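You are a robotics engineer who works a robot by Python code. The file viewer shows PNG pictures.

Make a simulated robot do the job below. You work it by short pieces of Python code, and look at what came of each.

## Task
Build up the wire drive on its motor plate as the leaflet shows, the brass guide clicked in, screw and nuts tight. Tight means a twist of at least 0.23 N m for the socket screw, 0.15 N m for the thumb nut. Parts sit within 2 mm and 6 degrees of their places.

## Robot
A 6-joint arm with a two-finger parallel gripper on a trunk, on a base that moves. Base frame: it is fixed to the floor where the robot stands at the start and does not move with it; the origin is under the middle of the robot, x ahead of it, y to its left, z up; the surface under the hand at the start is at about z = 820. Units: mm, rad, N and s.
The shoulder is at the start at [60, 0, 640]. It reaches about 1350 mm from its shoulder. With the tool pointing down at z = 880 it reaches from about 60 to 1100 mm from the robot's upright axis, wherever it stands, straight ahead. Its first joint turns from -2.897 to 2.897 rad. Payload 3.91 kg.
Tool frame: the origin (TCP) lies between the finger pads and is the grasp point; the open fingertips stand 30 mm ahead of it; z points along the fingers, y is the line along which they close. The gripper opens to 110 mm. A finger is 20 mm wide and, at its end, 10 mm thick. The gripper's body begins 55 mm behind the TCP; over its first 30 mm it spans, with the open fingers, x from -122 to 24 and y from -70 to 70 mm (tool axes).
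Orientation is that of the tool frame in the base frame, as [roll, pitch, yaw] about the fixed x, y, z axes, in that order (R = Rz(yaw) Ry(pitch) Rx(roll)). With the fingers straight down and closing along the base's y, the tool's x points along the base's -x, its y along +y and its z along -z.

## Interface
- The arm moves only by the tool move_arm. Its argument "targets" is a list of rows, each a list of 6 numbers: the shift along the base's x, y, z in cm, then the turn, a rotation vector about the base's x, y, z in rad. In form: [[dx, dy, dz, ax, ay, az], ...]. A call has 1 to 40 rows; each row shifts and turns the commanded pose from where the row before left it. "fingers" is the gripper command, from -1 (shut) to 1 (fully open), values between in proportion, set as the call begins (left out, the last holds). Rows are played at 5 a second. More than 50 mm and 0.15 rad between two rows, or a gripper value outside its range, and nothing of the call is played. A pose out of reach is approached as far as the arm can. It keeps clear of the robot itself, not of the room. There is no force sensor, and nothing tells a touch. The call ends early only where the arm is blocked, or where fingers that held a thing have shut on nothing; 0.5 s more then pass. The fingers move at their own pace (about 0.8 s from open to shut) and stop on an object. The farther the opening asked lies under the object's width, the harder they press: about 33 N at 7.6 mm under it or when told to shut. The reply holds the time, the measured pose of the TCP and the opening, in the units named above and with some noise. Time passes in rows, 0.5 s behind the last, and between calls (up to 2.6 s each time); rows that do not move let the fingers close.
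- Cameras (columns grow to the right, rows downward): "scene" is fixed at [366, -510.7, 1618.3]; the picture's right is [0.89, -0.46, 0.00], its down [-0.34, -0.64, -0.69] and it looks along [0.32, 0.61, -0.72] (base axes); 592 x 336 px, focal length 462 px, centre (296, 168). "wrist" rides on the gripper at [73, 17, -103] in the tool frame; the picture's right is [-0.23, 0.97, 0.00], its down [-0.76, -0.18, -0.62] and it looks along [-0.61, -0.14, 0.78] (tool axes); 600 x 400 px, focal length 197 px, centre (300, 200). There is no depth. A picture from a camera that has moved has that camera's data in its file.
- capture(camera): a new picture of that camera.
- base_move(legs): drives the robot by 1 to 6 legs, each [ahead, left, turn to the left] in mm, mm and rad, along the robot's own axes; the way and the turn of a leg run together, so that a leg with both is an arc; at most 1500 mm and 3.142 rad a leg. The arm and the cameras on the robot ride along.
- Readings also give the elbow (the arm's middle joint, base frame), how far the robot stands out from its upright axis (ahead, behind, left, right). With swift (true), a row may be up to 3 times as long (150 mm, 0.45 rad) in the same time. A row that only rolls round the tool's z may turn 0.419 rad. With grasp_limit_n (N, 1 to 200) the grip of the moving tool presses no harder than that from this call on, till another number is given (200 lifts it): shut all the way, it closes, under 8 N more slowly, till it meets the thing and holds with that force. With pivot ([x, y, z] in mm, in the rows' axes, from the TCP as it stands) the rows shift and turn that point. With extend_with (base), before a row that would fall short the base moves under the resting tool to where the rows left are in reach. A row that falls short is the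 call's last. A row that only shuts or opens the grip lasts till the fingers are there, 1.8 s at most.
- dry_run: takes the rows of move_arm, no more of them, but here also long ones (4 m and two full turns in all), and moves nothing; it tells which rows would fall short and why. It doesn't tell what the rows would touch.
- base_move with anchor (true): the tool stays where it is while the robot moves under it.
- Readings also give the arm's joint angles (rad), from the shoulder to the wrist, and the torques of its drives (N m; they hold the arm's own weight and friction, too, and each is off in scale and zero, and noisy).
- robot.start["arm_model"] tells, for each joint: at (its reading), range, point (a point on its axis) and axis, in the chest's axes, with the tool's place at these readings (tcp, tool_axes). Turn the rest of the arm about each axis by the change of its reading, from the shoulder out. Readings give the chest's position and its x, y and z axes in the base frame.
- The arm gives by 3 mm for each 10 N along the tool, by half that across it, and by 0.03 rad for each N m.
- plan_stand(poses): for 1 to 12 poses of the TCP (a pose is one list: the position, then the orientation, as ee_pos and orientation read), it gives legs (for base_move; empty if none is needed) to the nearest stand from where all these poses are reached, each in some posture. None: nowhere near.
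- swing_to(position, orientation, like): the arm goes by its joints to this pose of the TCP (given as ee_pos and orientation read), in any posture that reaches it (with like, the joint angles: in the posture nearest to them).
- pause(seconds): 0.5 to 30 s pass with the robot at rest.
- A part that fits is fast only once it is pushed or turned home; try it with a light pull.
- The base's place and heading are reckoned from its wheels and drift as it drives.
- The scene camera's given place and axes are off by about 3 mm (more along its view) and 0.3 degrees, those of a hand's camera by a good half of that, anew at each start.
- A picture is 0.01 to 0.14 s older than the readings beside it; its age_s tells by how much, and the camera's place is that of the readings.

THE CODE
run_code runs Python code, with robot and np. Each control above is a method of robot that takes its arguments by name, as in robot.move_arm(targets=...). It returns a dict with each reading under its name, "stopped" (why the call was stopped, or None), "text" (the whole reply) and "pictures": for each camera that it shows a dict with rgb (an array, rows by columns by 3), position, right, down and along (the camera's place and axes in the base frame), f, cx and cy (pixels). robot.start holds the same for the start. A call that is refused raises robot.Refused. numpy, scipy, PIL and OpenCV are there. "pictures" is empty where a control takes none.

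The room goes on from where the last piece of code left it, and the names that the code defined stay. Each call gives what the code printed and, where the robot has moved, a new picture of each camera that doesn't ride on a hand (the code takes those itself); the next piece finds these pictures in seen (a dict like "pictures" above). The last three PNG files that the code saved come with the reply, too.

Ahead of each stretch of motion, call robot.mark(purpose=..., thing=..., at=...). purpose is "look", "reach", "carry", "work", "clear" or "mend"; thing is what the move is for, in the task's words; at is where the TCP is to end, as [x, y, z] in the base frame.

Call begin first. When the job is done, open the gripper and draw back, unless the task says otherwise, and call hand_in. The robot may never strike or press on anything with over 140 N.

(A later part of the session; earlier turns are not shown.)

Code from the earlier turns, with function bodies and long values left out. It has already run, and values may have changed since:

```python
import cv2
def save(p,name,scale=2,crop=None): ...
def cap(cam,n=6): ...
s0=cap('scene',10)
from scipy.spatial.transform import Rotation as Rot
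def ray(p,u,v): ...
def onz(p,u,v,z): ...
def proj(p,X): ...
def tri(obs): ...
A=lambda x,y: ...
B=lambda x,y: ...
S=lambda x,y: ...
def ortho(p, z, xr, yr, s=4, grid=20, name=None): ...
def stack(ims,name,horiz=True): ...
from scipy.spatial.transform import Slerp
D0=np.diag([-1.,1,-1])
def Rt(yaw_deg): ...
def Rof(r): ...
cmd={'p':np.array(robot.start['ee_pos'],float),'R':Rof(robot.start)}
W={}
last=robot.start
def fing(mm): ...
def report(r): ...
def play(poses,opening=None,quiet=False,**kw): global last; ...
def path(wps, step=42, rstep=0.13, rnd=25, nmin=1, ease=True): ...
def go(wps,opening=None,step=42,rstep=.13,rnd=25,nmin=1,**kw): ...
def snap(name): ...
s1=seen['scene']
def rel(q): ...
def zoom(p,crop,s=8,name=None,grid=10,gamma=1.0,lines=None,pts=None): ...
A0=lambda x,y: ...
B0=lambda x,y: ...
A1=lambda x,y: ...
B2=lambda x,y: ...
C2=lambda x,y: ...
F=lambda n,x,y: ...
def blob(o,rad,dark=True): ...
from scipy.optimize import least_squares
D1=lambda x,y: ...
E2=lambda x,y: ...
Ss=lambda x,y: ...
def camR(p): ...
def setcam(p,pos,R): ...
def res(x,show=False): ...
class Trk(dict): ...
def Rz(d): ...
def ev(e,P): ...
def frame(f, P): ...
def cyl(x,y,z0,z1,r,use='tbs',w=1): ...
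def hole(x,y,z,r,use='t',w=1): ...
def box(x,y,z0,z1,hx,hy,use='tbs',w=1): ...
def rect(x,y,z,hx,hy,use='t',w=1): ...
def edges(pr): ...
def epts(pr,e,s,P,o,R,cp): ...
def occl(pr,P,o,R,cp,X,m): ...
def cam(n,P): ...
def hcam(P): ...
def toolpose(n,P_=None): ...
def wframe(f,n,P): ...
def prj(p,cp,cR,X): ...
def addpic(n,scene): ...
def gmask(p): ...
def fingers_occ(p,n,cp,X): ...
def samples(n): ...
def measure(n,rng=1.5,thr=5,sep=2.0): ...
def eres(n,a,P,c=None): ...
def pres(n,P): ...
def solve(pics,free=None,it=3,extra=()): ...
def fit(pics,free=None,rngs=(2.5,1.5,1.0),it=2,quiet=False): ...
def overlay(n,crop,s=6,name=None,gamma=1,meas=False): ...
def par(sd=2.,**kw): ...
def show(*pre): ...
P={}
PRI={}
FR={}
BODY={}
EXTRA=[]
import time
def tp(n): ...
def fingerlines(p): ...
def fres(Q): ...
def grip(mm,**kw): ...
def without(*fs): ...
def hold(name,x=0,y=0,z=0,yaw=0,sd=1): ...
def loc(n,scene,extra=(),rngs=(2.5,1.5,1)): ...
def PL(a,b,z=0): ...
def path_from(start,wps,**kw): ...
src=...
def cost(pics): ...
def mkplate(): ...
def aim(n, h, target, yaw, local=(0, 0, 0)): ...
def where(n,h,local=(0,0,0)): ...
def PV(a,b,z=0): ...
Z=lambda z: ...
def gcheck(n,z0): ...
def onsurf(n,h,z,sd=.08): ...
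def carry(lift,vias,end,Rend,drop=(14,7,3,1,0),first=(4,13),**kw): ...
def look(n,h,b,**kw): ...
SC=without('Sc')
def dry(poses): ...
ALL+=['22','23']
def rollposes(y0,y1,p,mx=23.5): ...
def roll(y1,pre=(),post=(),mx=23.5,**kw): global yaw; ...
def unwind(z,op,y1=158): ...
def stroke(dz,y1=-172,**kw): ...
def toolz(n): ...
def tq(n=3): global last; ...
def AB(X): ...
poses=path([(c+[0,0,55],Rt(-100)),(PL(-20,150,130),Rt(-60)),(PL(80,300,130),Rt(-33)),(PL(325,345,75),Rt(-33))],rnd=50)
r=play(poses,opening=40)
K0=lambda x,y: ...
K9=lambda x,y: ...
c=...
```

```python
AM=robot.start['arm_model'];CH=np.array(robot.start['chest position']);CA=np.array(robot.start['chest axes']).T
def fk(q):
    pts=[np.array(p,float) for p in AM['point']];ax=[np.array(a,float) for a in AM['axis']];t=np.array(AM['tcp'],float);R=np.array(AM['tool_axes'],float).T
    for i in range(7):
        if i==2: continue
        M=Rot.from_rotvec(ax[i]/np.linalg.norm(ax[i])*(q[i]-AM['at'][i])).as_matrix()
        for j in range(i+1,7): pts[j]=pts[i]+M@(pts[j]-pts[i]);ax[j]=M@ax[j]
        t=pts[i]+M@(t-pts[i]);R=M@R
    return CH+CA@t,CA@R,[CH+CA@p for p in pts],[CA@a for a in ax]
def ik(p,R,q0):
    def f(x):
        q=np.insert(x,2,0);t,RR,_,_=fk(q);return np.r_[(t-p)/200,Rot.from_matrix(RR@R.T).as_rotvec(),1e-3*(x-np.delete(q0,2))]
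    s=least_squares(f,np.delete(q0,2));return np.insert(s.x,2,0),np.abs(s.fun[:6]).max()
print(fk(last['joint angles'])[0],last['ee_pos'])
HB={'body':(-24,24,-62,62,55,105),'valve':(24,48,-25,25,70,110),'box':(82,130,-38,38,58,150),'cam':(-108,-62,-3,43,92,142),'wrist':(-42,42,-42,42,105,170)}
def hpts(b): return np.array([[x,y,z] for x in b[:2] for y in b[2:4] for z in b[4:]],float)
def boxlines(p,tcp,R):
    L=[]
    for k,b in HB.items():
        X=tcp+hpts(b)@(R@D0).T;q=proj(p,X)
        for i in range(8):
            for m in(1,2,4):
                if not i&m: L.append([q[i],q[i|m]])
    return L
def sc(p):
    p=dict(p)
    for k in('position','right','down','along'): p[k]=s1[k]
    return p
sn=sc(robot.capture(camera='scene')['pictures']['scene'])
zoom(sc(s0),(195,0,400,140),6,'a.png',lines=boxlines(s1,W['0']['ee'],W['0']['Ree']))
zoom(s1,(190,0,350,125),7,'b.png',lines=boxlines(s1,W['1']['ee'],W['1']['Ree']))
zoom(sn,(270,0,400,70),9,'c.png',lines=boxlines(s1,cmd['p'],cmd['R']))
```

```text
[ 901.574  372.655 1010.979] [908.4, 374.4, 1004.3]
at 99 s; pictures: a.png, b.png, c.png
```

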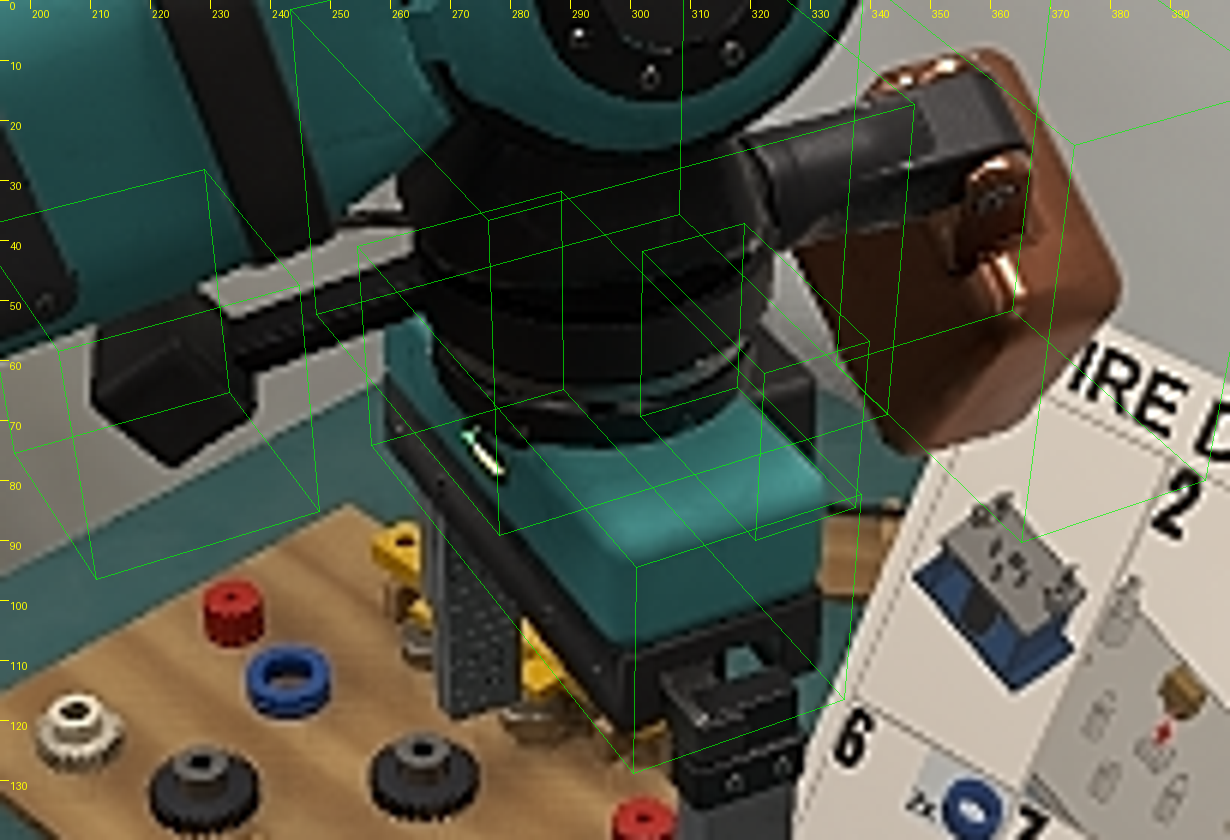

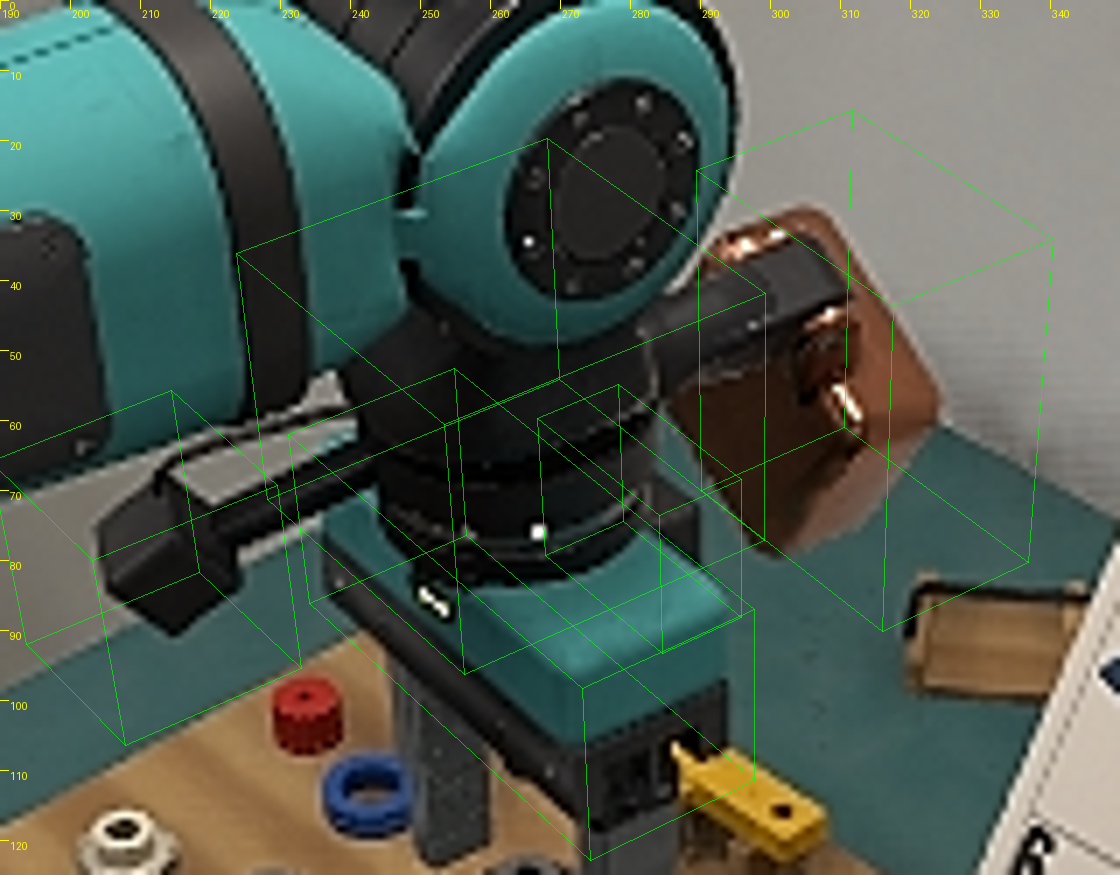

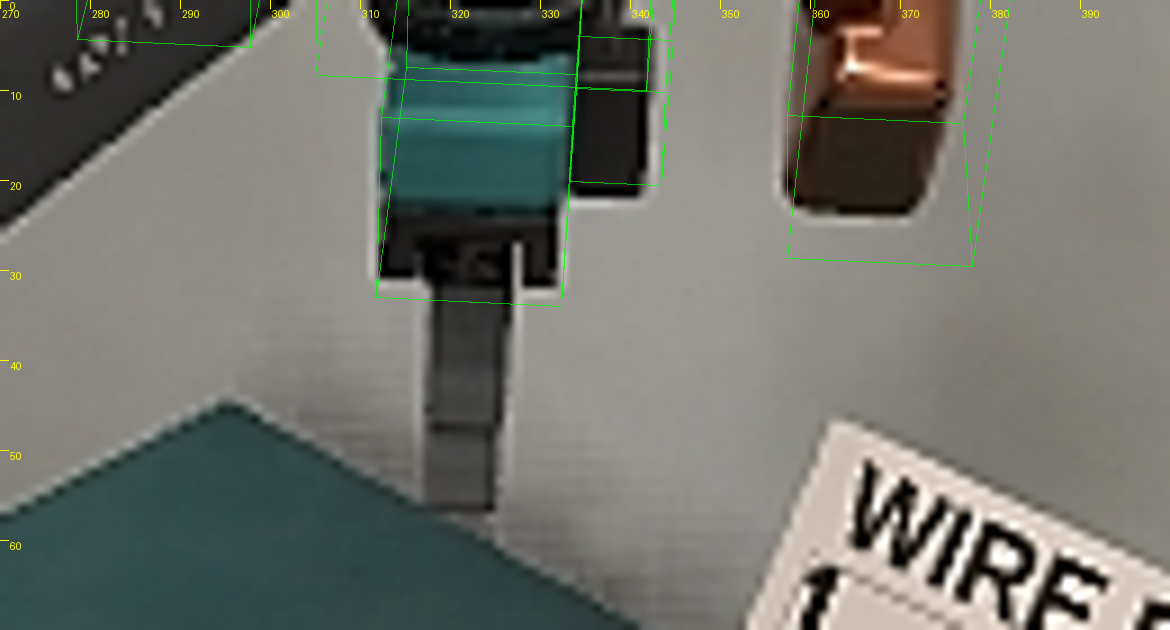

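```python
def onhand(u,v,x):
    o,d=ray(s1,195+u/6,v/6);Rh=W['0']['Ree']@D0;o=Rh.T@(o-W['0']['ee']);d=Rh.T@d;return o+d*(x-o[0])/d[0]
cor=[onhand(900,462,82),onhand(1128,285,123),onhand(997,42,123),onhand(785,243,82)];print(np.array(cor),onhand(1028,140,112))
HP={'body':hpts((-24,24,-58,58,55,100)),'valve':hpts((24,46,-22,22,66,108)),'box':np.array([[x,c[1],c[2]] for c in cor for x in(82,123)]),'brk':hpts((0,114,-12,12,125,150)),'cam':hpts((-98,-66,3,38,96,132)),'wrist':hpts((-36,36,-36,36,105,170))}
KC=np.array([932.2,409.3,838.5]);KY=-34.4
def keyframe(corner,uyaw,up=False):
    # columns: u (long arm), n (opposite to short arm), k
    R=Rz(uyaw)
    if up: R=R@Rot.from_euler('x',90,degrees=True).as_matrix()
    return np.array(corner,float),R
def griprel(d,psi,flip,g=3,th=30):
    t,p=np.radians([th,psi]);u=np.array([1.,0,0]);w=np.array([0,np.sin(t),np.cos(t)]);L=np.array([0,np.cos(t),-np.sin(t)])
    A=np.cos(p)*u+np.sin(p)*w;U=np.cos(p)*w-np.sin(p)*u
    if flip:A=-A;L=-L
    return d*u+U*(30-g),np.stack([A,L,U],1)
def handat(kf,rel): return kf[0]+kf[1]@rel[0],kf[1]@rel[1]@D0
def clear(p,R,q0,op=10):
    q,e=ik(p,R,q0);_,_,J,ax=fk(q);H=dict(HP);H['fing']=hpts((-10,10,-op/2-11,op/2+11,-30,-5));H['fing2']=hpts((-10,10,-op/2-17,op/2+17,-5,55))
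    X={k:p+v@(R@D0).T for k,v in H.items()};ea=PV(1,0)
    am={k:round(float(((v-PL(0,0))@ea).max())) for k,v in X.items()};c=abs(ax[5]@ea);am['housing']=round(float((J[5]-PL(0,0))@ea+52*c+45*np.sqrt(1-c*c)))
    return q.round(2),round(e,3),am,{k:round(float(v[:,2].min()),1) for k,v in X.items()}
q0=np.array(last['joint angles'])
for flip in(0,1):
  for psi in(15,20,25,30,35):
    for d in(35,):
        p,R=handat(keyframe(KC,KY),griprel(d,psi,flip));qq=q0.copy();qq[6]-=np.pi*flip
        print(flip,psi,d,*clear(p,R,qq))
```

```text
[[ 82.      9.251  49.037]
 [123.    -10.399  93.311]
 [123.     45.948 122.911]
 [ 82.     63.072  75.878]] [112.     16.142 116.939]
0 15 35 [-0.51  0.95  0.    0.56 -0.5   1.96  0.93] 0.0 {'body': 463, 'valve': 456, 'box': 532, 'brk': 507, 'cam': 393, 'wrist': 472, 'fing': 403, 'fing2': 420, 'housing': 482} {'body': 872.7, 'valve': 910.7, 'box': 911.4, 'brk': 959.7, 'cam': 900.4, 'wrist': 922.9, 'fing': 825.7, 'fing2': 843.7}
0 20 35 [-0.53  0.9   0.    0.65 -0.56  1.87  0.94] 0.0 {'body': 456, 'valve': 449, 'box': 527, 'brk': 497, 'cam': 382, 'wrist': 460, 'fing': 401, 'fing2': 415, 'housing': 469} {'body': 869.1, 'valve': 910.3, 'box': 915.0, 'brk': 956.2, 'cam': 890.6, 'wrist': 917.3, 'fing': 825.1, 'fing2': 842.4}
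0 25 35 [-0.54  0.86  0.    0.74 -0.63  1.79  0.97] 0.0 {'body': 448, 'valve': 440, 'box': 522, 'brk': 487, 'cam': 371, 'wrist': 448, 'fing': 400, 'fing2': 409, 'housing': 456} {'body': 865.1, 'valve': 909.3, 'box': 917.7, 'brk': 951.8, 'cam': 880.2, 'wrist': 910.9, 'fing': 824.5, 'fing2': 841.1}
0 30 35 [-0.56  0.83  0.    0.82 -0.69  1.71  0.99] 0.0 {'body': 440, 'valve': 432, 'box': 516, 'brk': 476, 'cam': 361, 'wrist': 436, 'fing': 399, 'fing2': 404, 'housing': 442} {'body': 860.6, 'valve': 907.6, 'box': 919.6, 'brk': 946.5, 'cam': 869.3, 'wrist': 903.9, 'fing': 823.9, 'fing2': 839.7}
0 35 35 [-0.57  0.8   0.    0.89 -0.76  1.64  1.02] 0.0 {'body': 434, 'valve': 425, 'box': 509, 'brk': 466, 'cam': 352, 'wrist': 425, 'fing': 398, 'fing2': 401, 'housing': 428} {'body': 855.7, 'valve': 905.4, 'box': 920.7, 'brk': 940.3, 'cam': 858.1, 'wrist': 896.3, 'fing': 823.4, 'fing2': 838.1}
1 15 35 [-0.51  0.95  0.    0.56 -0.5   1.96 -2.21] 0.0 {'body': 463, 'valve': 407, 'box': 355, 'brk': 426, 'cam': 481, 'wrist': 472, 'fing': 403, 'fing2': 420, 'housing': 482} {'body': 872.7, 'valve': 895.0, 'box': 879.2, 'brk': 934.1, 'cam': 957.7, 'wrist': 922.9, 'fing': 825.7, 'fing2': 843.7}
1 20 35 [-0.53  0.9   0.    0.65 -0.56  1.87 -2.2 ] 0.0 {'body': 456, 'valve': 398, 'box': 346, 'brk': 415, 'cam': 473, 'wrist': 460, 'fing': 401, 'fing2': 415, 'housing': 469} {'body': 869.1, 'valve': 889.6, 'box': 868.6, 'brk': 922.4, 'cam': 959.6, 'wrist': 917.3, 'fing': 825.1, 'fing2': 842.4}
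1 25 35 [-0.54  0.86  0.    0.74 -0.63  1.79 -2.18] 0.0 {'body': 448, 'valve': 389, 'box': 338, 'brk': 404, 'cam': 464, 'wrist': 448, 'fing': 400, 'fing2': 409, 'housing': 456} {'body': 865.1, 'valve': 883.7, 'box': 857.8, 'brk': 910.1, 'cam': 960.7, 'wrist': 910.9, 'fing': 824.5, 'fing2': 841.1}
1 30 35 [-0.56  0.83  0.    0.82 -0.69  1.71 -2.15] 0.0 {'body': 440, 'valve': 380, 'box': 329, 'brk': 392, 'cam': 454, 'wrist': 436, 'fing': 399, 'fing2': 404, 'housing': 442} {'body': 860.6, 'valve': 877.3, 'box': 846.9, 'brk': 897.1, 'cam': 960.8, 'wrist': 903.9, 'fing': 823.9, 'fing2': 839.7}
1 35 35 [-0.57  0.8   0.    0.89 -0.76  1.64 -2.12] 0.0 {'body': 434, 'valve': 373, 'box': 322, 'brk': 382, 'cam': 445, 'wrist': 425, 'fing': 398, 'fing2': 401, 'housing': 428} {'body': 855.7, 'valve': 870.6, 'box': 836.0, 'brk': 883.7, 'cam': 960.0, 'wrist': 896.3, 'fing': 823.4, 'fing2': 838.1}
at 99 s; pictures: none, as the robot has not moved
```

```python
rel=griprel(38,20,1);p,R=handat(keyframe(KC,KY),rel);qq=q0.copy();qq[6]-=np.pi;qpick=ik(p,R,qq)[0]
S=PL(P['sh_a'],0,25+33)
for uy in range(-150,61,15):
    p2,R2=handat(keyframe(S,uy,True),rel);q=qpick.copy();mn=9
    sl=Slerp([0,1],Rot.from_matrix([R,R2]))
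    for t in np.linspace(0,1,25): q=ik(p+(p2-p)*t+[0,0,100*np.sin(np.pi*t)],sl(t).as_matrix(),q)[0];mn=min(mn,abs(q[5]))
    c=clear(p2,R2,q,5);print(uy,c[0],c[1],'minq6 %.2f'%mn,{k:round(v-930) for k,v in c[3].items()})
ims=[]
for n in('36','37','38'):
    s=PL(P['sh_a'],0,27.9);q=dict(W[n]);q['rgb']=np.clip(255*(W[n]['rgb']/70.)**.7,0,255).astype(np.uint8)
    ims.append(ortho(q,s[2],(s[0]-7,s[0]+7),(s[1]-7,s[1]+7),35,0))
stack(ims,'a.png')
```

```text
-150 [-0.22 -0.05  0.    1.96 -1.08  1.49  0.15] 0.0 minq6 1.49 {'body': 42, 'valve': 75, 'box': 31, 'brk': 99, 'cam': 94, 'wrist': 83, 'fing': 43, 'fing2': 50}
-135 [-0.2  -0.13  0.    2.04 -1.15  1.25  0.03] 0.0 minq6 1.25 {'body': 42, 'valve': 75, 'box': 31, 'brk': 99, 'cam': 94, 'wrist': 83, 'fing': 43, 'fing2': 50}
-120 [-0.15 -0.21  0.    2.11 -1.19  0.98 -0.11] 0.0 minq6 0.98 {'body': 42, 'valve': 75, 'box': 31, 'brk': 99, 'cam': 94, 'wrist': 83, 'fing': 43, 'fing2': 50}
-105 [-0.06 -0.26  0.    2.15 -1.18  0.68 -0.29] 0.0 minq6 0.68 {'body': 42, 'valve': 75, 'box': 31, 'brk': 99, 'cam': 94, 'wrist': 83, 'fing': 43, 'fing2': 50}
-90 [ 0.06 -0.3   0.    2.18 -1.    0.36 -0.63] 0.0 minq6 0.36 {'body': 42, 'valve': 75, 'box': 31, 'brk': 99, 'cam': 94, 'wrist': 83, 'fing': 43, 'fing2': 50}
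-75 [ 0.18 -0.29  0.    2.18  0.21  0.18 -2.  ] 0.0 minq6 0.18 {'body': 42, 'valve': 75, 'box': 31, 'brk': 99, 'cam': 94, 'wrist': 83, 'fing': 43, 'fing2': 50}
-60 [ 0.29 -0.26  0.    2.15  1.08  0.42 -3.01] 0.0 minq6 0.40 {'body': 42, 'valve': 75, 'box': 31, 'brk': 99, 'cam': 94, 'wrist': 83, 'fing': 43, 'fing2': 50}
-45 [ 0.37 -0.19  0.    2.1   1.2   0.71 -3.28] 0.0 minq6 0.63 {'body': 42, 'valve': 75, 'box': 31, 'brk': 99, 'cam': 94, 'wrist': 83, 'fing': 43, 'fing2': 50}
-30 [ 0.42 -0.12  0.    2.03  1.2   0.98 -3.43] 0.0 minq6 0.82 {'body': 42, 'valve': 75, 'box': 31, 'brk': 99, 'cam': 94, 'wrist': 83, 'fing': 43, 'fing2': 50}
-15 [ 0.44 -0.03  0.    1.94  1.16  1.22 -3.54] 0.0 minq6 0.99 {'body': 42, 'valve': 75, 'box': 31, 'brk': 99, 'cam': 94, 'wrist': 83, 'fing': 43, 'fing2': 50}
0 [ 0.43  0.05  0.    1.85  1.1   1.44 -3.64] 0.0 minq6 1.14 {'body': 42, 'valve': 75, 'box': 31, 'brk': 99, 'cam': 94, 'wrist': 83, 'fing': 43, 'fing2': 50}
15 [ 0.4   0.13  0.    1.76  1.02  1.65 -3.74] 0.0 minq6 1.27 {'body': 42, 'valve': 75, 'box': 31, 'brk': 99, 'cam': 94, 'wrist': 83, 'fing': 43, 'fing2': 50}
30 [ 0.36  0.2   0.    1.67  0.94  1.83 -3.84] 0.0 minq6 1.37 {'body': 42, 'valve': 75, 'box': 31, 'brk': 99, 'cam': 94, 'wrist': 83, 'fing': 43, 'fing2': 50}
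45 [ 0.31  0.26  0.    1.59  0.84  2.   -3.96] 0.0 minq6 1.47 {'body': 42, 'valve': 75, 'box': 31, 'brk': 99, 'cam': 94, 'wrist': 83, 'fing': 43, 'fing2': 50}
60 [ 0.26  0.3   0.    1.53  0.71  2.16 -4.11] 0.0 minq6 1.55 {'body': 42, 'valve': 75, 'box': 31, 'brk': 99, 'cam': 94, 'wrist': 83, 'fing': 43, 'fing2': 50}
at 99 s; pictures: a.png
```

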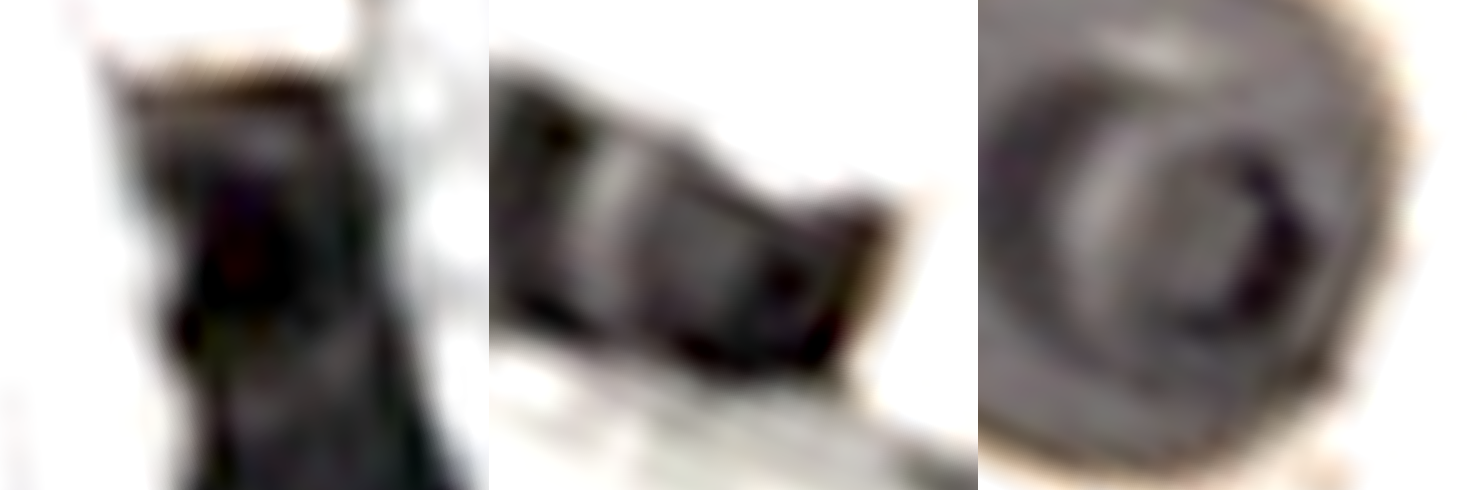

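```python
from scipy.ndimage import gaussian_filter
def hexfit(n,ctr,alphas=range(0,60,5),rmax=3.9,ret=False):
    p=W[n];c=proj(p,ctr);h=10;u0,v0=int(c[0])-h,int(c[1])-h;ss=6
    U,V=np.meshgrid(u0+(np.arange(2*h*ss)+.5)/ss,v0+(np.arange(2*h*ss)+.5)/ss)
    D=p['along']+p['right']*((U-p['cx'])/p['f'])[...,None]+p['down']*((V-p['cy'])/p['f'])[...,None]
    sl=D[...,:2]/-D[...,2:];X0=p['position'][:2]+sl*(p['position'][2]-ctr[2])-ctr[:2]
    I=((p['rgb'][v0:v0+2*h,u0:u0+2*h].astype(float)@[.3,.59,.11])/255)**2.2*255
    ds=lambda a:a.reshape(2*h,ss,2*h,ss).mean((1,3))
    m=ds(np.linalg.norm(X0,axis=-1))<rmax;sg=lambda x:np.clip(.5+x/.15,0,1);out=[]
    for al in alphas:
        N=np.array([[np.cos(t),np.sin(t)] for t in np.radians(al+30+60*np.arange(6))])
        def f(x,img=False):
            X=X0-x[:2];dist=x[2]-X@N.T;ins=sg(dist.min(-1));sp=sl@N.T;dep=np.where(sp>1e-3,dist/np.maximum(sp,1e-3),99);fl=sg((dep.min(-1)-x[3])*.5)
            ww=np.exp(-np.clip(dep-dep.min(-1,keepdims=True),0,9)/.08);ww/=ww.sum(-1,keepdims=True);nw=ww@N
            top=sg(4.75-np.linalg.norm(X,axis=-1));fa=sg(8.7-np.linalg.norm(X+sl*6,axis=-1))
            B=[top*(1-ins),ins*fl,ins*(1-fl),(1-top)*fa,(1-top)*(1-fa),top*(1-ins)*X[...,0]/4,top*(1-ins)*X[...,1]/4,ins*(1-fl)*nw[...,0],ins*(1-fl)*nw[...,1]]
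            A=np.stack([(lambda g:g+x[5]*(g-gaussian_filter(g,1.2)))(ds(gaussian_filter(b,abs(x[4])*ss)))[m] for b in B],1)
            reg=np.diag([0,0,0,.1,.01,.3,.3,.3,.3]);cf=np.linalg.lstsq(np.vstack([A,reg]),np.r_[I[m],np.zeros(9)],rcond=None)[0]
            return np.r_[(A@cf-I[m])/I[m].mean()*20,x[:2]/.4,(x[2]-2.6)/.2,(x[3]-3.5)/1,(x[4]-.6)/.2,(x[5]-.5)/.3]
        s=least_squares(f,[0,0,2.6,3.5,.6,.5],diff_step=None,max_nfev=15);out.append((al,round(s.cost,1),s.x.round(2)))
    for o in out: print(o)
hexfit('38',PL(P['sh_a'],0,27.9))
from scipy.spatial import ConvexHull
def hulldist(X,Q):
    e=ConvexHull(X).equations;return (Q@e[:,:3].T+e[:,3]).max(1).min()
post=np.array([PL(P['po_a'],P['po_b'],z) for z in range(20,47,2)])
for uy in range(-80,-181,-10):
    p2,R2=handat(keyframe(S,uy,True),rel)
    print(uy,{k:round(hulldist(p2+v@(R2@D0).T,post)-4) for k,v in HP.items()})
```

```text
(0, np.float64(1676.0), array([0.62, 0.02, 1.89, 1.68, 0.68, 3.6 ]))
(5, np.float64(1650.1), array([ 0.69, -0.01,  1.96,  1.89,  0.68,  3.81]))
(10, np.float64(1644.7), array([ 0.77, -0.05,  1.99,  2.08,  0.66,  3.92]))
(15, np.float64(1603.1), array([ 0.66, -0.03,  2.12,  2.31,  0.67,  3.66]))
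(20, np.float64(1527.1), array([ 0.79, -0.05,  2.02,  2.11,  0.71,  4.45]))
(25, np.float64(1680.5), array([-0.42, -0.46,  3.27,  5.7 ,  1.24,  2.58]))
(30, np.float64(1349.1), array([-0.47, -0.82,  4.06,  7.65,  1.31,  4.42]))
(35, np.float64(1205.3), array([-0.81, -0.82,  4.24,  8.4 ,  1.21,  5.34]))
(40, np.float64(1502.9), array([-0.24, -0.66,  3.98,  6.84,  1.15,  2.42]))
(45, np.float64(1591.7), array([ 0.26, -0.56,  3.85,  6.92,  0.93,  0.83]))
(50, np.float64(1649.2), array([ 0.53, -0.43,  3.78,  6.52,  1.04,  0.94]))
(55, np.float64(1647.7), array([ 0.78, -0.  ,  1.93,  1.73,  0.69,  3.81]))
-80 {'body': 110, 'valve': 112, 'box': 69, 'brk': 171, 'cam': 200, 'wrist': 151}
-90 {'body': 116, 'valve': 95, 'box': 57, 'brk': 154, 'cam': 206, 'wrist': 134}
-100 {'body': 119, 'valve': 97, 'box': 46, 'brk': 137, 'cam': 209, 'wrist': 117}
-110 {'body': 118, 'valve': 96, 'box': 35, 'brk': 120, 'cam': 208, 'wrist': 106}
-120 {'body': 115, 'valve': 93, 'box': 25, 'brk': 104, 'cam': 205, 'wrist': 103}
-130 {'body': 107, 'valve': 85, 'box': 15, 'brk': 89, 'cam': 197, 'wrist': 95}
-140 {'body': 97, 'valve': 75, 'box': 7, 'brk': 75, 'cam': 187, 'wrist': 85}
-150 {'body': 85, 'valve': 63, 'box': 1, 'brk': 63, 'cam': 175, 'wrist': 73}
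-160 {'body': 70, 'valve': 48, 'box': -4, 'brk': 54, 'cam': 160, 'wrist': 58}
-170 {'body': 53, 'valve': 31, 'box': -3, 'brk': 47, 'cam': 143, 'wrist': 41}
-180 {'body': 35, 'valve': 32, 'box': 11, 'brk': 44, 'cam': 125, 'wrist': 24}
at 99 s; pictures: none, as the robot has not moved
```

```python
def hexfit(n,ctr,alphas=range(0,60,5),rmax=4.0,x0=(0,0),bright=60):
    p=W[n];c=proj(p,ctr);h=10;u0,v0=int(c[0])-h,int(c[1])-h;ss=6
    U,V=np.meshgrid(u0+(np.arange(2*h*ss)+.5)/ss,v0+(np.arange(2*h*ss)+.5)/ss)
    D=p['along']+p['right']*((U-p['cx'])/p['f'])[...,None]+p['down']*((V-p['cy'])/p['f'])[...,None]
    sl=D[...,:2]/-D[...,2:];X0=p['position'][:2]+sl*(p['position'][2]-ctr[2])-ctr[:2]
    I=p['rgb'][v0:v0+2*h,u0:u0+2*h].astype(float)@[.3,.59,.11]
    ds=lambda a:a.reshape(2*h,ss,2*h,ss).mean((1,3))
    m=(ds(np.linalg.norm(X0,axis=-1))<rmax)&(cv2.dilate((I>bright).astype(np.uint8),cv2.getStructuringElement(cv2.MORPH_ELLIPSE,(5,5)))==0);sg=lambda x:np.clip(.5+x/.15,0,1);out=[]
    print(np.where(m,I,0).round().astype(int)[4:16,4:16])
    for al in alphas:
        N=np.array([[np.cos(t),np.sin(t)] for t in np.radians(al+30+60*np.arange(6))])
        def f(x):
            X=X0-x[:2];dist=x[2]-X@N.T;ins=sg(dist.min(-1));sp=sl@N.T;dep=np.where(sp>1e-3,dist/np.maximum(sp,1e-3),99);fl=sg((dep.min(-1)-x[3])*.5)
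            ww=np.exp(-np.clip(dep-dep.min(-1,keepdims=True),0,9)/.08);ww/=ww.sum(-1,keepdims=True);nw=ww@N
            top=sg(4.75-np.linalg.norm(X,axis=-1))
            B=[top*(1-ins),ins*fl,ins*(1-fl),(1-top),top*(1-ins)*X[...,0]/4,top*(1-ins)*X[...,1]/4,ins*(1-fl)*nw[...,0],ins*(1-fl)*nw[...,1]]
            A=np.stack([(lambda g:g+x[5]*(g-gaussian_filter(g,1.2)))(ds(gaussian_filter(b,abs(x[4])*ss)))[m] for b in B],1)
            reg=np.diag([0,0,0,.05,.2,.2,.2,.2]);cf=np.linalg.lstsq(np.vstack([A,reg]),np.r_[I[m],np.zeros(8)],rcond=None)[0]
            return np.r_[(A@cf-I[m])/1.2,(x[:2]-x0)/.4,(x[2]-2.6)/.15,(x[3]-3.5)/1,(x[4]-.6)/.15,(x[5]-.5)/.3]
        s=least_squares(f,[x0[0],x0[1],2.6,3.5,.6,.5],max_nfev=15);out.append((al,round(float(s.cost),1),s.x.round(2)))
    for o in out: print(o)
hexfit('38',PL(P['sh_a'],0,27.9))
```

```text
[[ 0  0  0  0  0  0  0  0  0  0  0  0]
 [ 0  0  0  0  0 32 34 32 30  0  0  0]
 [ 0  0  0 24 24 26 27 27 26 26 23  0]
 [ 0  0 18 17 18 18 18 17 16 20 26  0]
 [ 0  0 13 12 16 17 15 15 16 14 19 25]
 [ 0 13 11  9 16 19 18 17 16 10 12 22]
 [ 0 13 13  5 10 15 15 16 13  4 12 21]
 [ 0  0 12  8  4  2  4  3  3 13 21 22]
 [ 0  0 13 11  7  5  5  4 10 23 24  0]
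 [ 0  0  0 10 15 17 18 16 18 22  0  0]
 [ 0  0  0  0  0  0  0  0  0  0  0  0]
 [ 0  0  0  0  0  0  0  0  0  0  0  0]]
(0, 228.5, array([0.01, 0.17, 2.51, 2.69, 0.51, 0.32]))
(5, 239.3, array([0.07, 0.19, 2.55, 2.68, 0.49, 0.31]))
(10, 254.5, array([0.19, 0.28, 2.72, 2.5 , 0.61, 0.18]))
(15, 219.2, array([0.12, 0.24, 2.74, 2.92, 0.63, 0.51]))
(20, 201.5, array([0.14, 0.26, 2.68, 2.68, 0.58, 0.44]))
(25, 188.3, array([0.13, 0.28, 2.67, 2.64, 0.52, 0.29]))
(30, 182.4, array([0.09, 0.26, 2.6 , 2.51, 0.51, 0.42]))
(35, 185.1, array([0.07, 0.25, 2.57, 2.43, 0.52, 0.42]))
(40, 193.7, array([0.04, 0.24, 2.54, 2.4 , 0.54, 0.44]))
(45, 205.1, array([0.03, 0.21, 2.4 , 2.07, 0.57, 0.56]))
(50, 214.5, array([0.04, 0.19, 2.46, 2.38, 0.56, 0.47]))
(55, 219.6, array([0.02, 0.17, 2.41, 2.3 , 0.58, 0.55]))
at 99 s; pictures: none, as the robot has not moved
```

```python
pg,Rg=handat(keyframe(KC,KY),rel);Ug=(Rg@D0)[:,2]
robot.mark(purpose='reach',thing='hex key',at=[float(x) for x in pg])
poses=path([(PL(333,352,35),Rt(70)),(pg+Ug*32,Rg)],rnd=40)+[(pg+Ug*z,Rg) for z in(27,25)]
q=np.array(last['joint angles'])
for pp,RR in poses[::2]+poses[-1:]:
    c=clear(pp,RR,q,12);q=c[0];print(q,max(c[2].values()),min(c[3].values()))
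print(len(poses));dry(poses+[(pg,Rg)]);
```

```text
[-0.41  0.64  0.    0.79 -0.    1.71  0.94] 455 973.8
[-0.41  0.64  0.    0.8  -0.    1.7   0.71] 464 968.7
[-0.42  0.64  0.    0.81 -0.    1.69  0.46] 464 963.1
[-0.42  0.64  0.    0.82 -0.    1.68  0.21] 456 957.4
[-0.42  0.64  0.    0.83 -0.    1.67 -0.05] 453 951.8
[-0.42  0.64  0.    0.84 -0.    1.66 -0.3 ] 447 946.1
[-0.42  0.64  0.    0.85 -0.    1.65 -0.55] 434 940.5
[-0.42  0.65  0.    0.85 -0.    1.64 -0.8 ] 416 933.9
[-0.44  0.72  0.    0.75 -0.06  1.76 -1.02] 414 920.1
[-0.46  0.79  0.    0.65 -0.14  1.87 -1.26] 435 905.6
[-0.48  0.86  0.    0.56 -0.24  1.95 -1.5 ] 453 891.3
[-0.5   0.92  0.    0.49 -0.36  2.   -1.76] 465 877.4
[-0.52  0.95  0.    0.47 -0.47  2.   -2.01] 472 863.8
[-0.54  0.96  0.    0.49 -0.56  1.97 -2.21] 476 852.8
[-0.54  0.95  0.    0.52 -0.58  1.94 -2.24] 479 846.6
[-0.54  0.94  0.    0.53 -0.57  1.94 -2.23] 479 844.9
30
every row is in reach
at 99 s; pictures: scene
```

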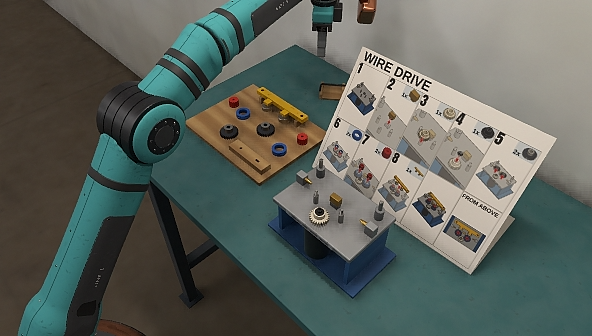

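```python
uK=Rz(KY)[:,0];pre=pg+Ug*18-uK*5
poses=path([(PL(325,355,10),Rt(70)),(pre+Ug*7-uK*4,Rg)],rnd=40)+[(pre+Ug*z,Rg) for z in(2,0)]
q=np.array(last['joint angles']);cs=[]
for pp,RR in poses:
    c=clear(pp,RR,q,12);q=c[0];cs.append((q[5],max(c[2].values()),min(c[3].values())))
print(np.max(cs,0),np.min(cs,0))
if 'every row' in dry(poses)['text']:
    r=play(poses,opening=13)
    snap('40');loc('40',SC,rngs=(3,2,1.5,1));overlay('40',(0,0,600,330),2.5,'c.png');zoom(W['40'],(245,95,395,235),8,'a.png',gamma=.7)
```

```text
[  1.96 475.   973.1 ] [  1.58 405.   839.2 ]
every row is in reach
t 105.3 ee [959.4, 418.5, 875.6] err [0.73 1.7  0.48] rerr [-0.8  4.4 -5.4] open 12.9 q7 -2.206 tq [1.48, -61.75, -0.91, -11.7, -0.23, 0.1, -0.18] 
fit {'40': (568, 0.12)}
tool [958.609 418.843 875.487] -cmd [-0.065  2.046  0.366] -ee [-0.791  0.343 -0.113] rot-cmd mrad [-0.694  3.727 -5.399]
at 105 s; pictures: scene, c.png, a.png
```

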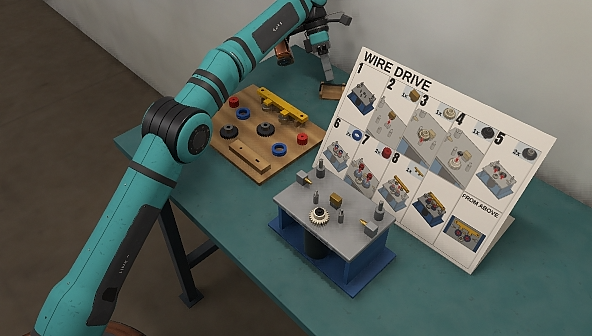

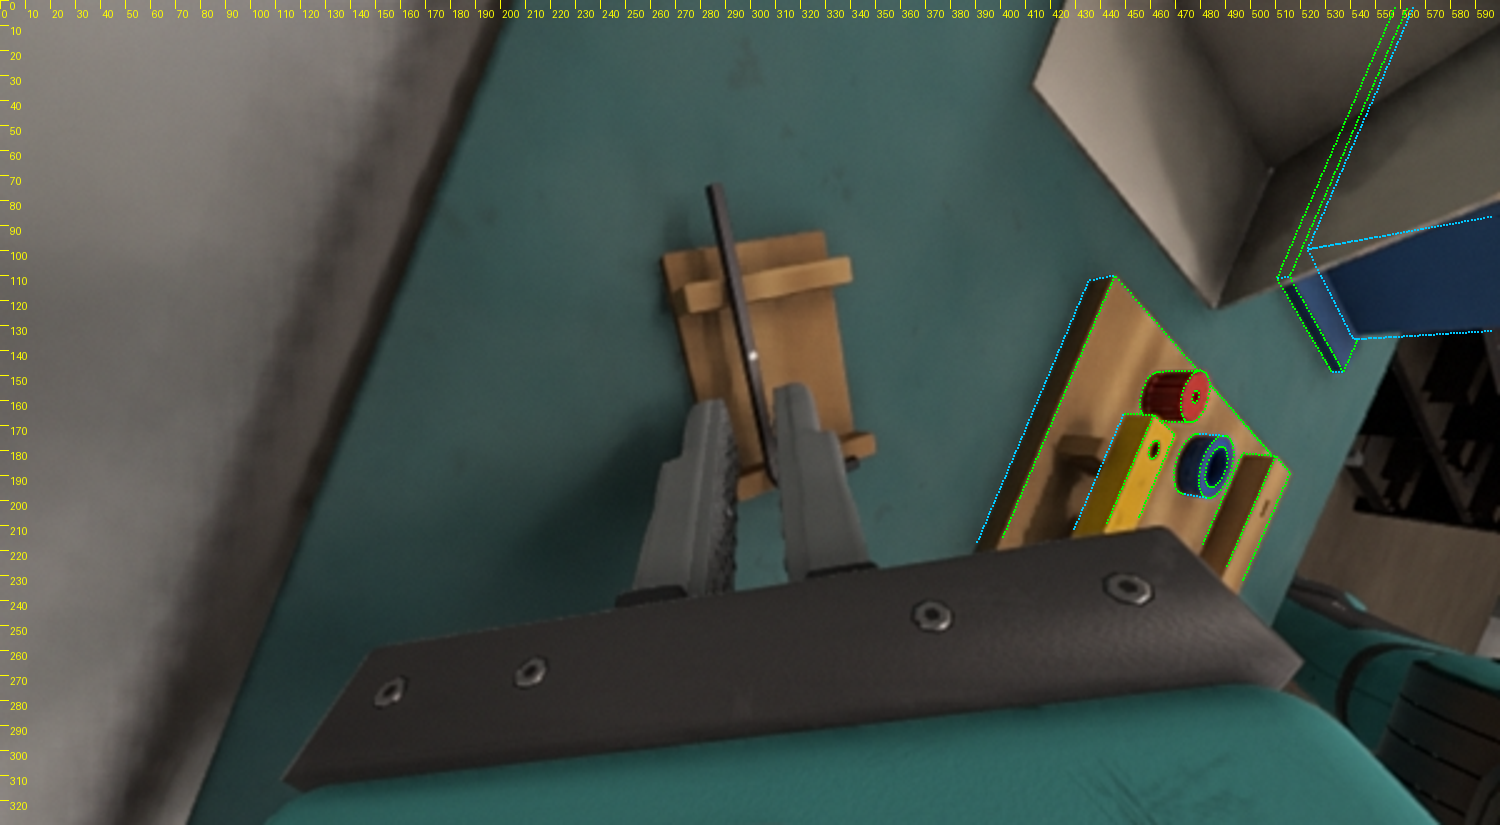

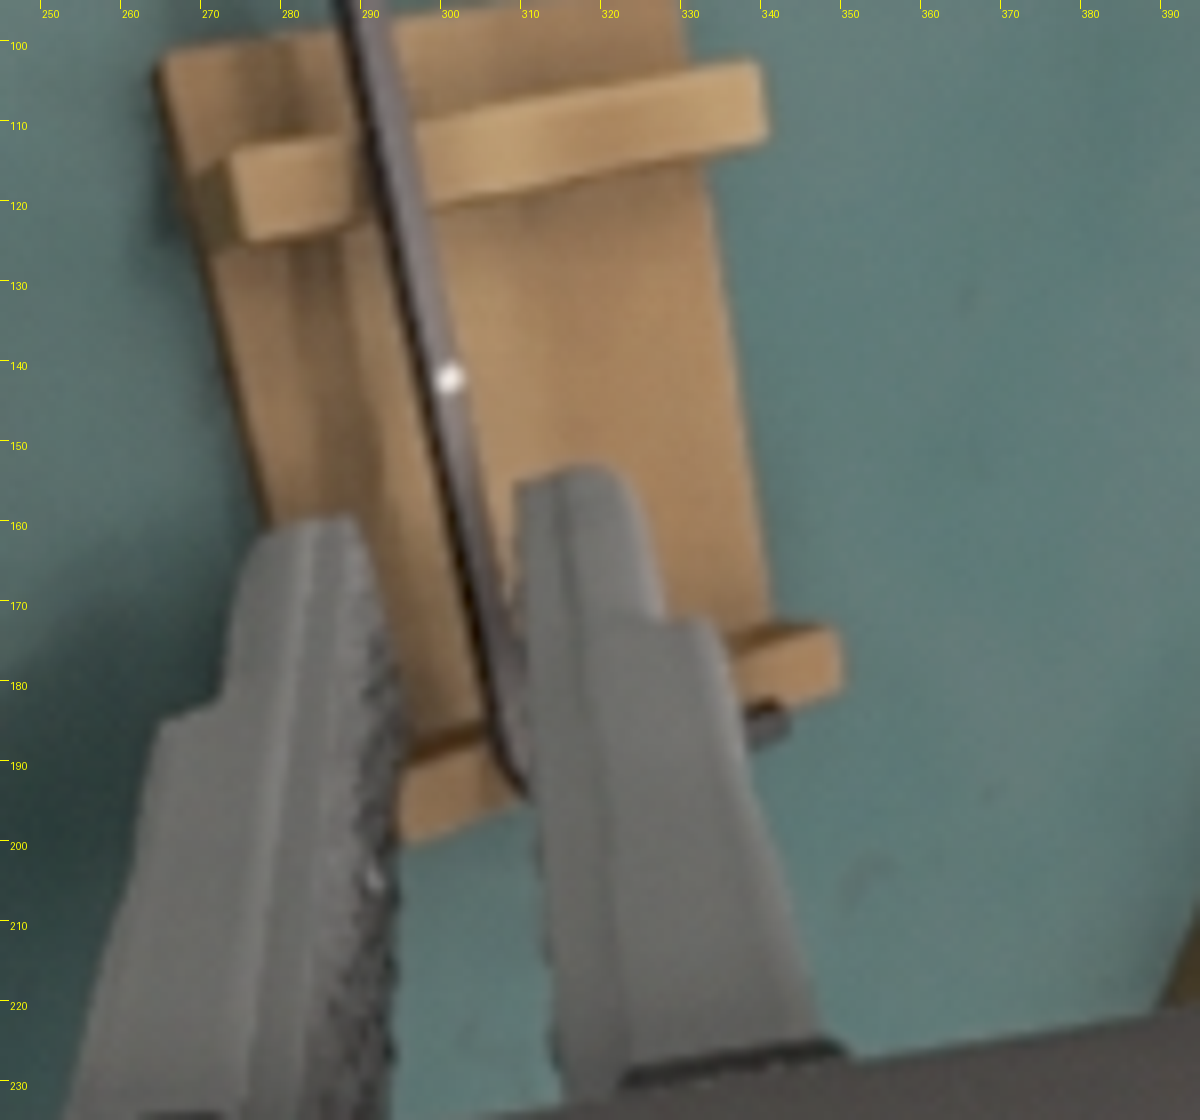

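```python
src2=r'''
_edges0,_epts0,_occl0=edges,epts,occl
def hexp(axis,s0,s1,hw,use='st',w=1): return dict(t='hex',axis=axis,v=(s0,s1,hw),use=use,w=w,all=True)
HAX={'x':np.array([[1,0,0],[0,1,0],[0,0,1.]]),'-y':np.array([[0,-1,0],[1,0,0],[0,0,1.]])}
HV=np.array([[np.cos(t),np.sin(t)] for t in np.radians(60*np.arange(7))])/np.cos(np.pi/6);HN=np.array([[np.cos(t),np.sin(t)] for t in np.radians(30+60*np.arange(6))])
def edges(pr):
    if pr['t']!='hex': return _edges0(pr)
    return [(k,i) for k in 'st' for i in range(6)]
def hexsil(pr,e,P,o,R,cp):
    s0,s1,hw=[ev(x,P) for x in pr['v']];c=HAX[pr['axis']]@(R.T@(cp-o));fr=HN@c[1:]>hw;k,i=e
    return fr[i]!=fr[i-1] if k=='s' else fr[i]!=(c[0]>s1)
def epts(pr,e,s,P,o,R,cp):
    if pr['t']!='hex': return _epts0(pr,e,s,P,o,R,cp)
    s0,s1,hw=[ev(x,P) for x in pr['v']];k,i=e
    X=np.c_[s0+(s1-s0)*s,np.outer(np.ones(len(s)),HV[i]*hw)] if k=='s' else np.c_[s1+0*s,hw*(HV[i]+np.outer(s,HV[i+1]-HV[i]))]
    return X@HAX[pr['axis']]@R.T+o
def occl(pr,P,o,R,cp,X,m):
    if pr['t']!='hex': return _occl0(pr,P,o,R,cp,X,m)
    s0,s1,hw=[ev(x,P) for x in pr['v']];M=HAX[pr['axis']]@R.T;c=M@(cp-o);d=(X-cp)@M.T;t0=np.zeros(len(X));t1=np.ones(len(X))
    for cc,dd,lo,hi in [(c[0],d[:,0],s0,s1)]+[(c[1:]@n,d[:,1:]@n,-hw,hw) for n in HN[:3]]:
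        dd=np.where(np.abs(dd)<1e-9,1e-9,dd);a=(lo-m-cc)/dd;b=(hi+m-cc)/dd;t0=np.maximum(t0,np.minimum(a,b));t1=np.minimum(t1,np.maximum(a,b))
    return t1>t0+1e-9
'''
src=src.replace("if pr['t'] in('cyl','box'): sol.append","if pr['t'] in('cyl','box','hex'): sol.append").replace("            for e in edges(pr):\n","            for e in edges(pr):\n                if pr['t']=='hex' and not hexsil(pr,e,P,o,R,cp): continue\n")
exec(src);exec(src2)
par(3,Kx=932.2,Ky=409.3,Kz=838.5,Kyaw=-34.4,k_L=90,k_S=33);par(.15,k_w=2.5);FR['K']=('Kx','Ky','Kz','Kyaw')
par(3,Sx=932.2,Sy=409.3,Sz=836,Syaw=-34.4,s_h=12,s_hy=28.5,s_a=-34.5,s_b=30,s_hx=40,s_ha=5,s_hb=4.5);c=KC+Rz(KY)@[38,-14.5,0];par(3,Sx=c[0],Sy=c[1]);FR['S']=('Sx','Sy','Sz','Syaw')
BODY['key']=[hexp('x',8,'k_L','k_w'),hexp('-y',8,'k_S','k_w'),box(3.5,-3.5,-2.5,2.5,4.5,4.5,'')]
BODY['rest']=[box(0,0,'-s_h-4','-s_h','s_hx','s_hy','t',.6),box('s_a',0,'-s_h',0,'s_ha','s_hy','t',.6),box('s_b',0,'-s_h',0,'s_hb','s_hy','t',.6)]
SC+=[('K','key'),('S','rest')]
for n in('0','39','40'): W[n]['scene']+=[('K','key'),('S','rest')]
fit(['0','39','40'],lambda k:k.startswith(('K','k_','Sx','Sy','Sz','s_')),rngs=(3,2.5,2,1.5))
ALL+=['28','39','40']
EXTRA.append(lambda Q:np.array([(Q['Kz']-Q['Sz']-2.5)/.2]))
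t=time.time();fit(ALL,rngs=(1.5,1));print(time.time()-t);show('K','k_','Sx','Sy','Sz','s_','X','px','py','pz');tp('40')
overlay('40',(245,65,375,215),8,'a.png',gamma=.7);overlay('39',(285,90,365,175),12,'b.png',gamma=.7)
```

```text
fit {'0': (1339, 0.08), '39': (1826, 0.14), '40': (880, 0.12)}
fit {'0': (1361, 0.08), '1': (1526, 0.08), '2': (2212, 0.1), '3': (2256, 0.12), '4': (1793, 0.14), '5': (1742, 0.1), '6': (1745, 0.11), '7': (1751, 0.11), '14': (1214, 0.09), '15': (1351, 0.11), '16': (1262, 0.09), '17': (1612, 0.11), '19': (1564, 0.14), '20': (1396, 0.11), '22': (1307, 0.14), '23': (1312, 0.11), '28': (1599, 0.12), '39': (1824, 0.1), '40': (887, 0.09)}
6.767656326293945
X0=-0.23(0.13), X1=-2.20(0.08), X2=-2.64(0.36), X3=-1.27(0.37), X4=1.78(0.41), X5=-0.67(0.44), px=696.64(0.14), py=-50.73(0.12), pz=929.63(0.36), pyaw=16.70(0.02), Kx=932.54(0.19), Ky=409.64(0.18), Kz=839.76(0.38), Kyaw=-34.58(0.08), k_L=89.20(0.26), k_S=33.07(0.11), k_w=2.57(0.02), Sx=954.86(1.15), Sy=375.72(0.81), Sz=837.01(0.40), Syaw=-34.62(0.10), s_h=12.22(0.22), s_hy=29.88(0.09), s_a=-34.15(1.38), s_b=27.13(1.38), s_hx=42.19(1.38), s_ha=3.70(0.10), s_hb=3.93(0.12)
tool [958.569 418.651 875.543] -cmd [-0.106  1.855  0.422] -ee [-0.831  0.151 -0.057] rot-cmd mrad [ 0.234  3.132 -4.869]
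at 105 s; pictures: a.png, b.png
```

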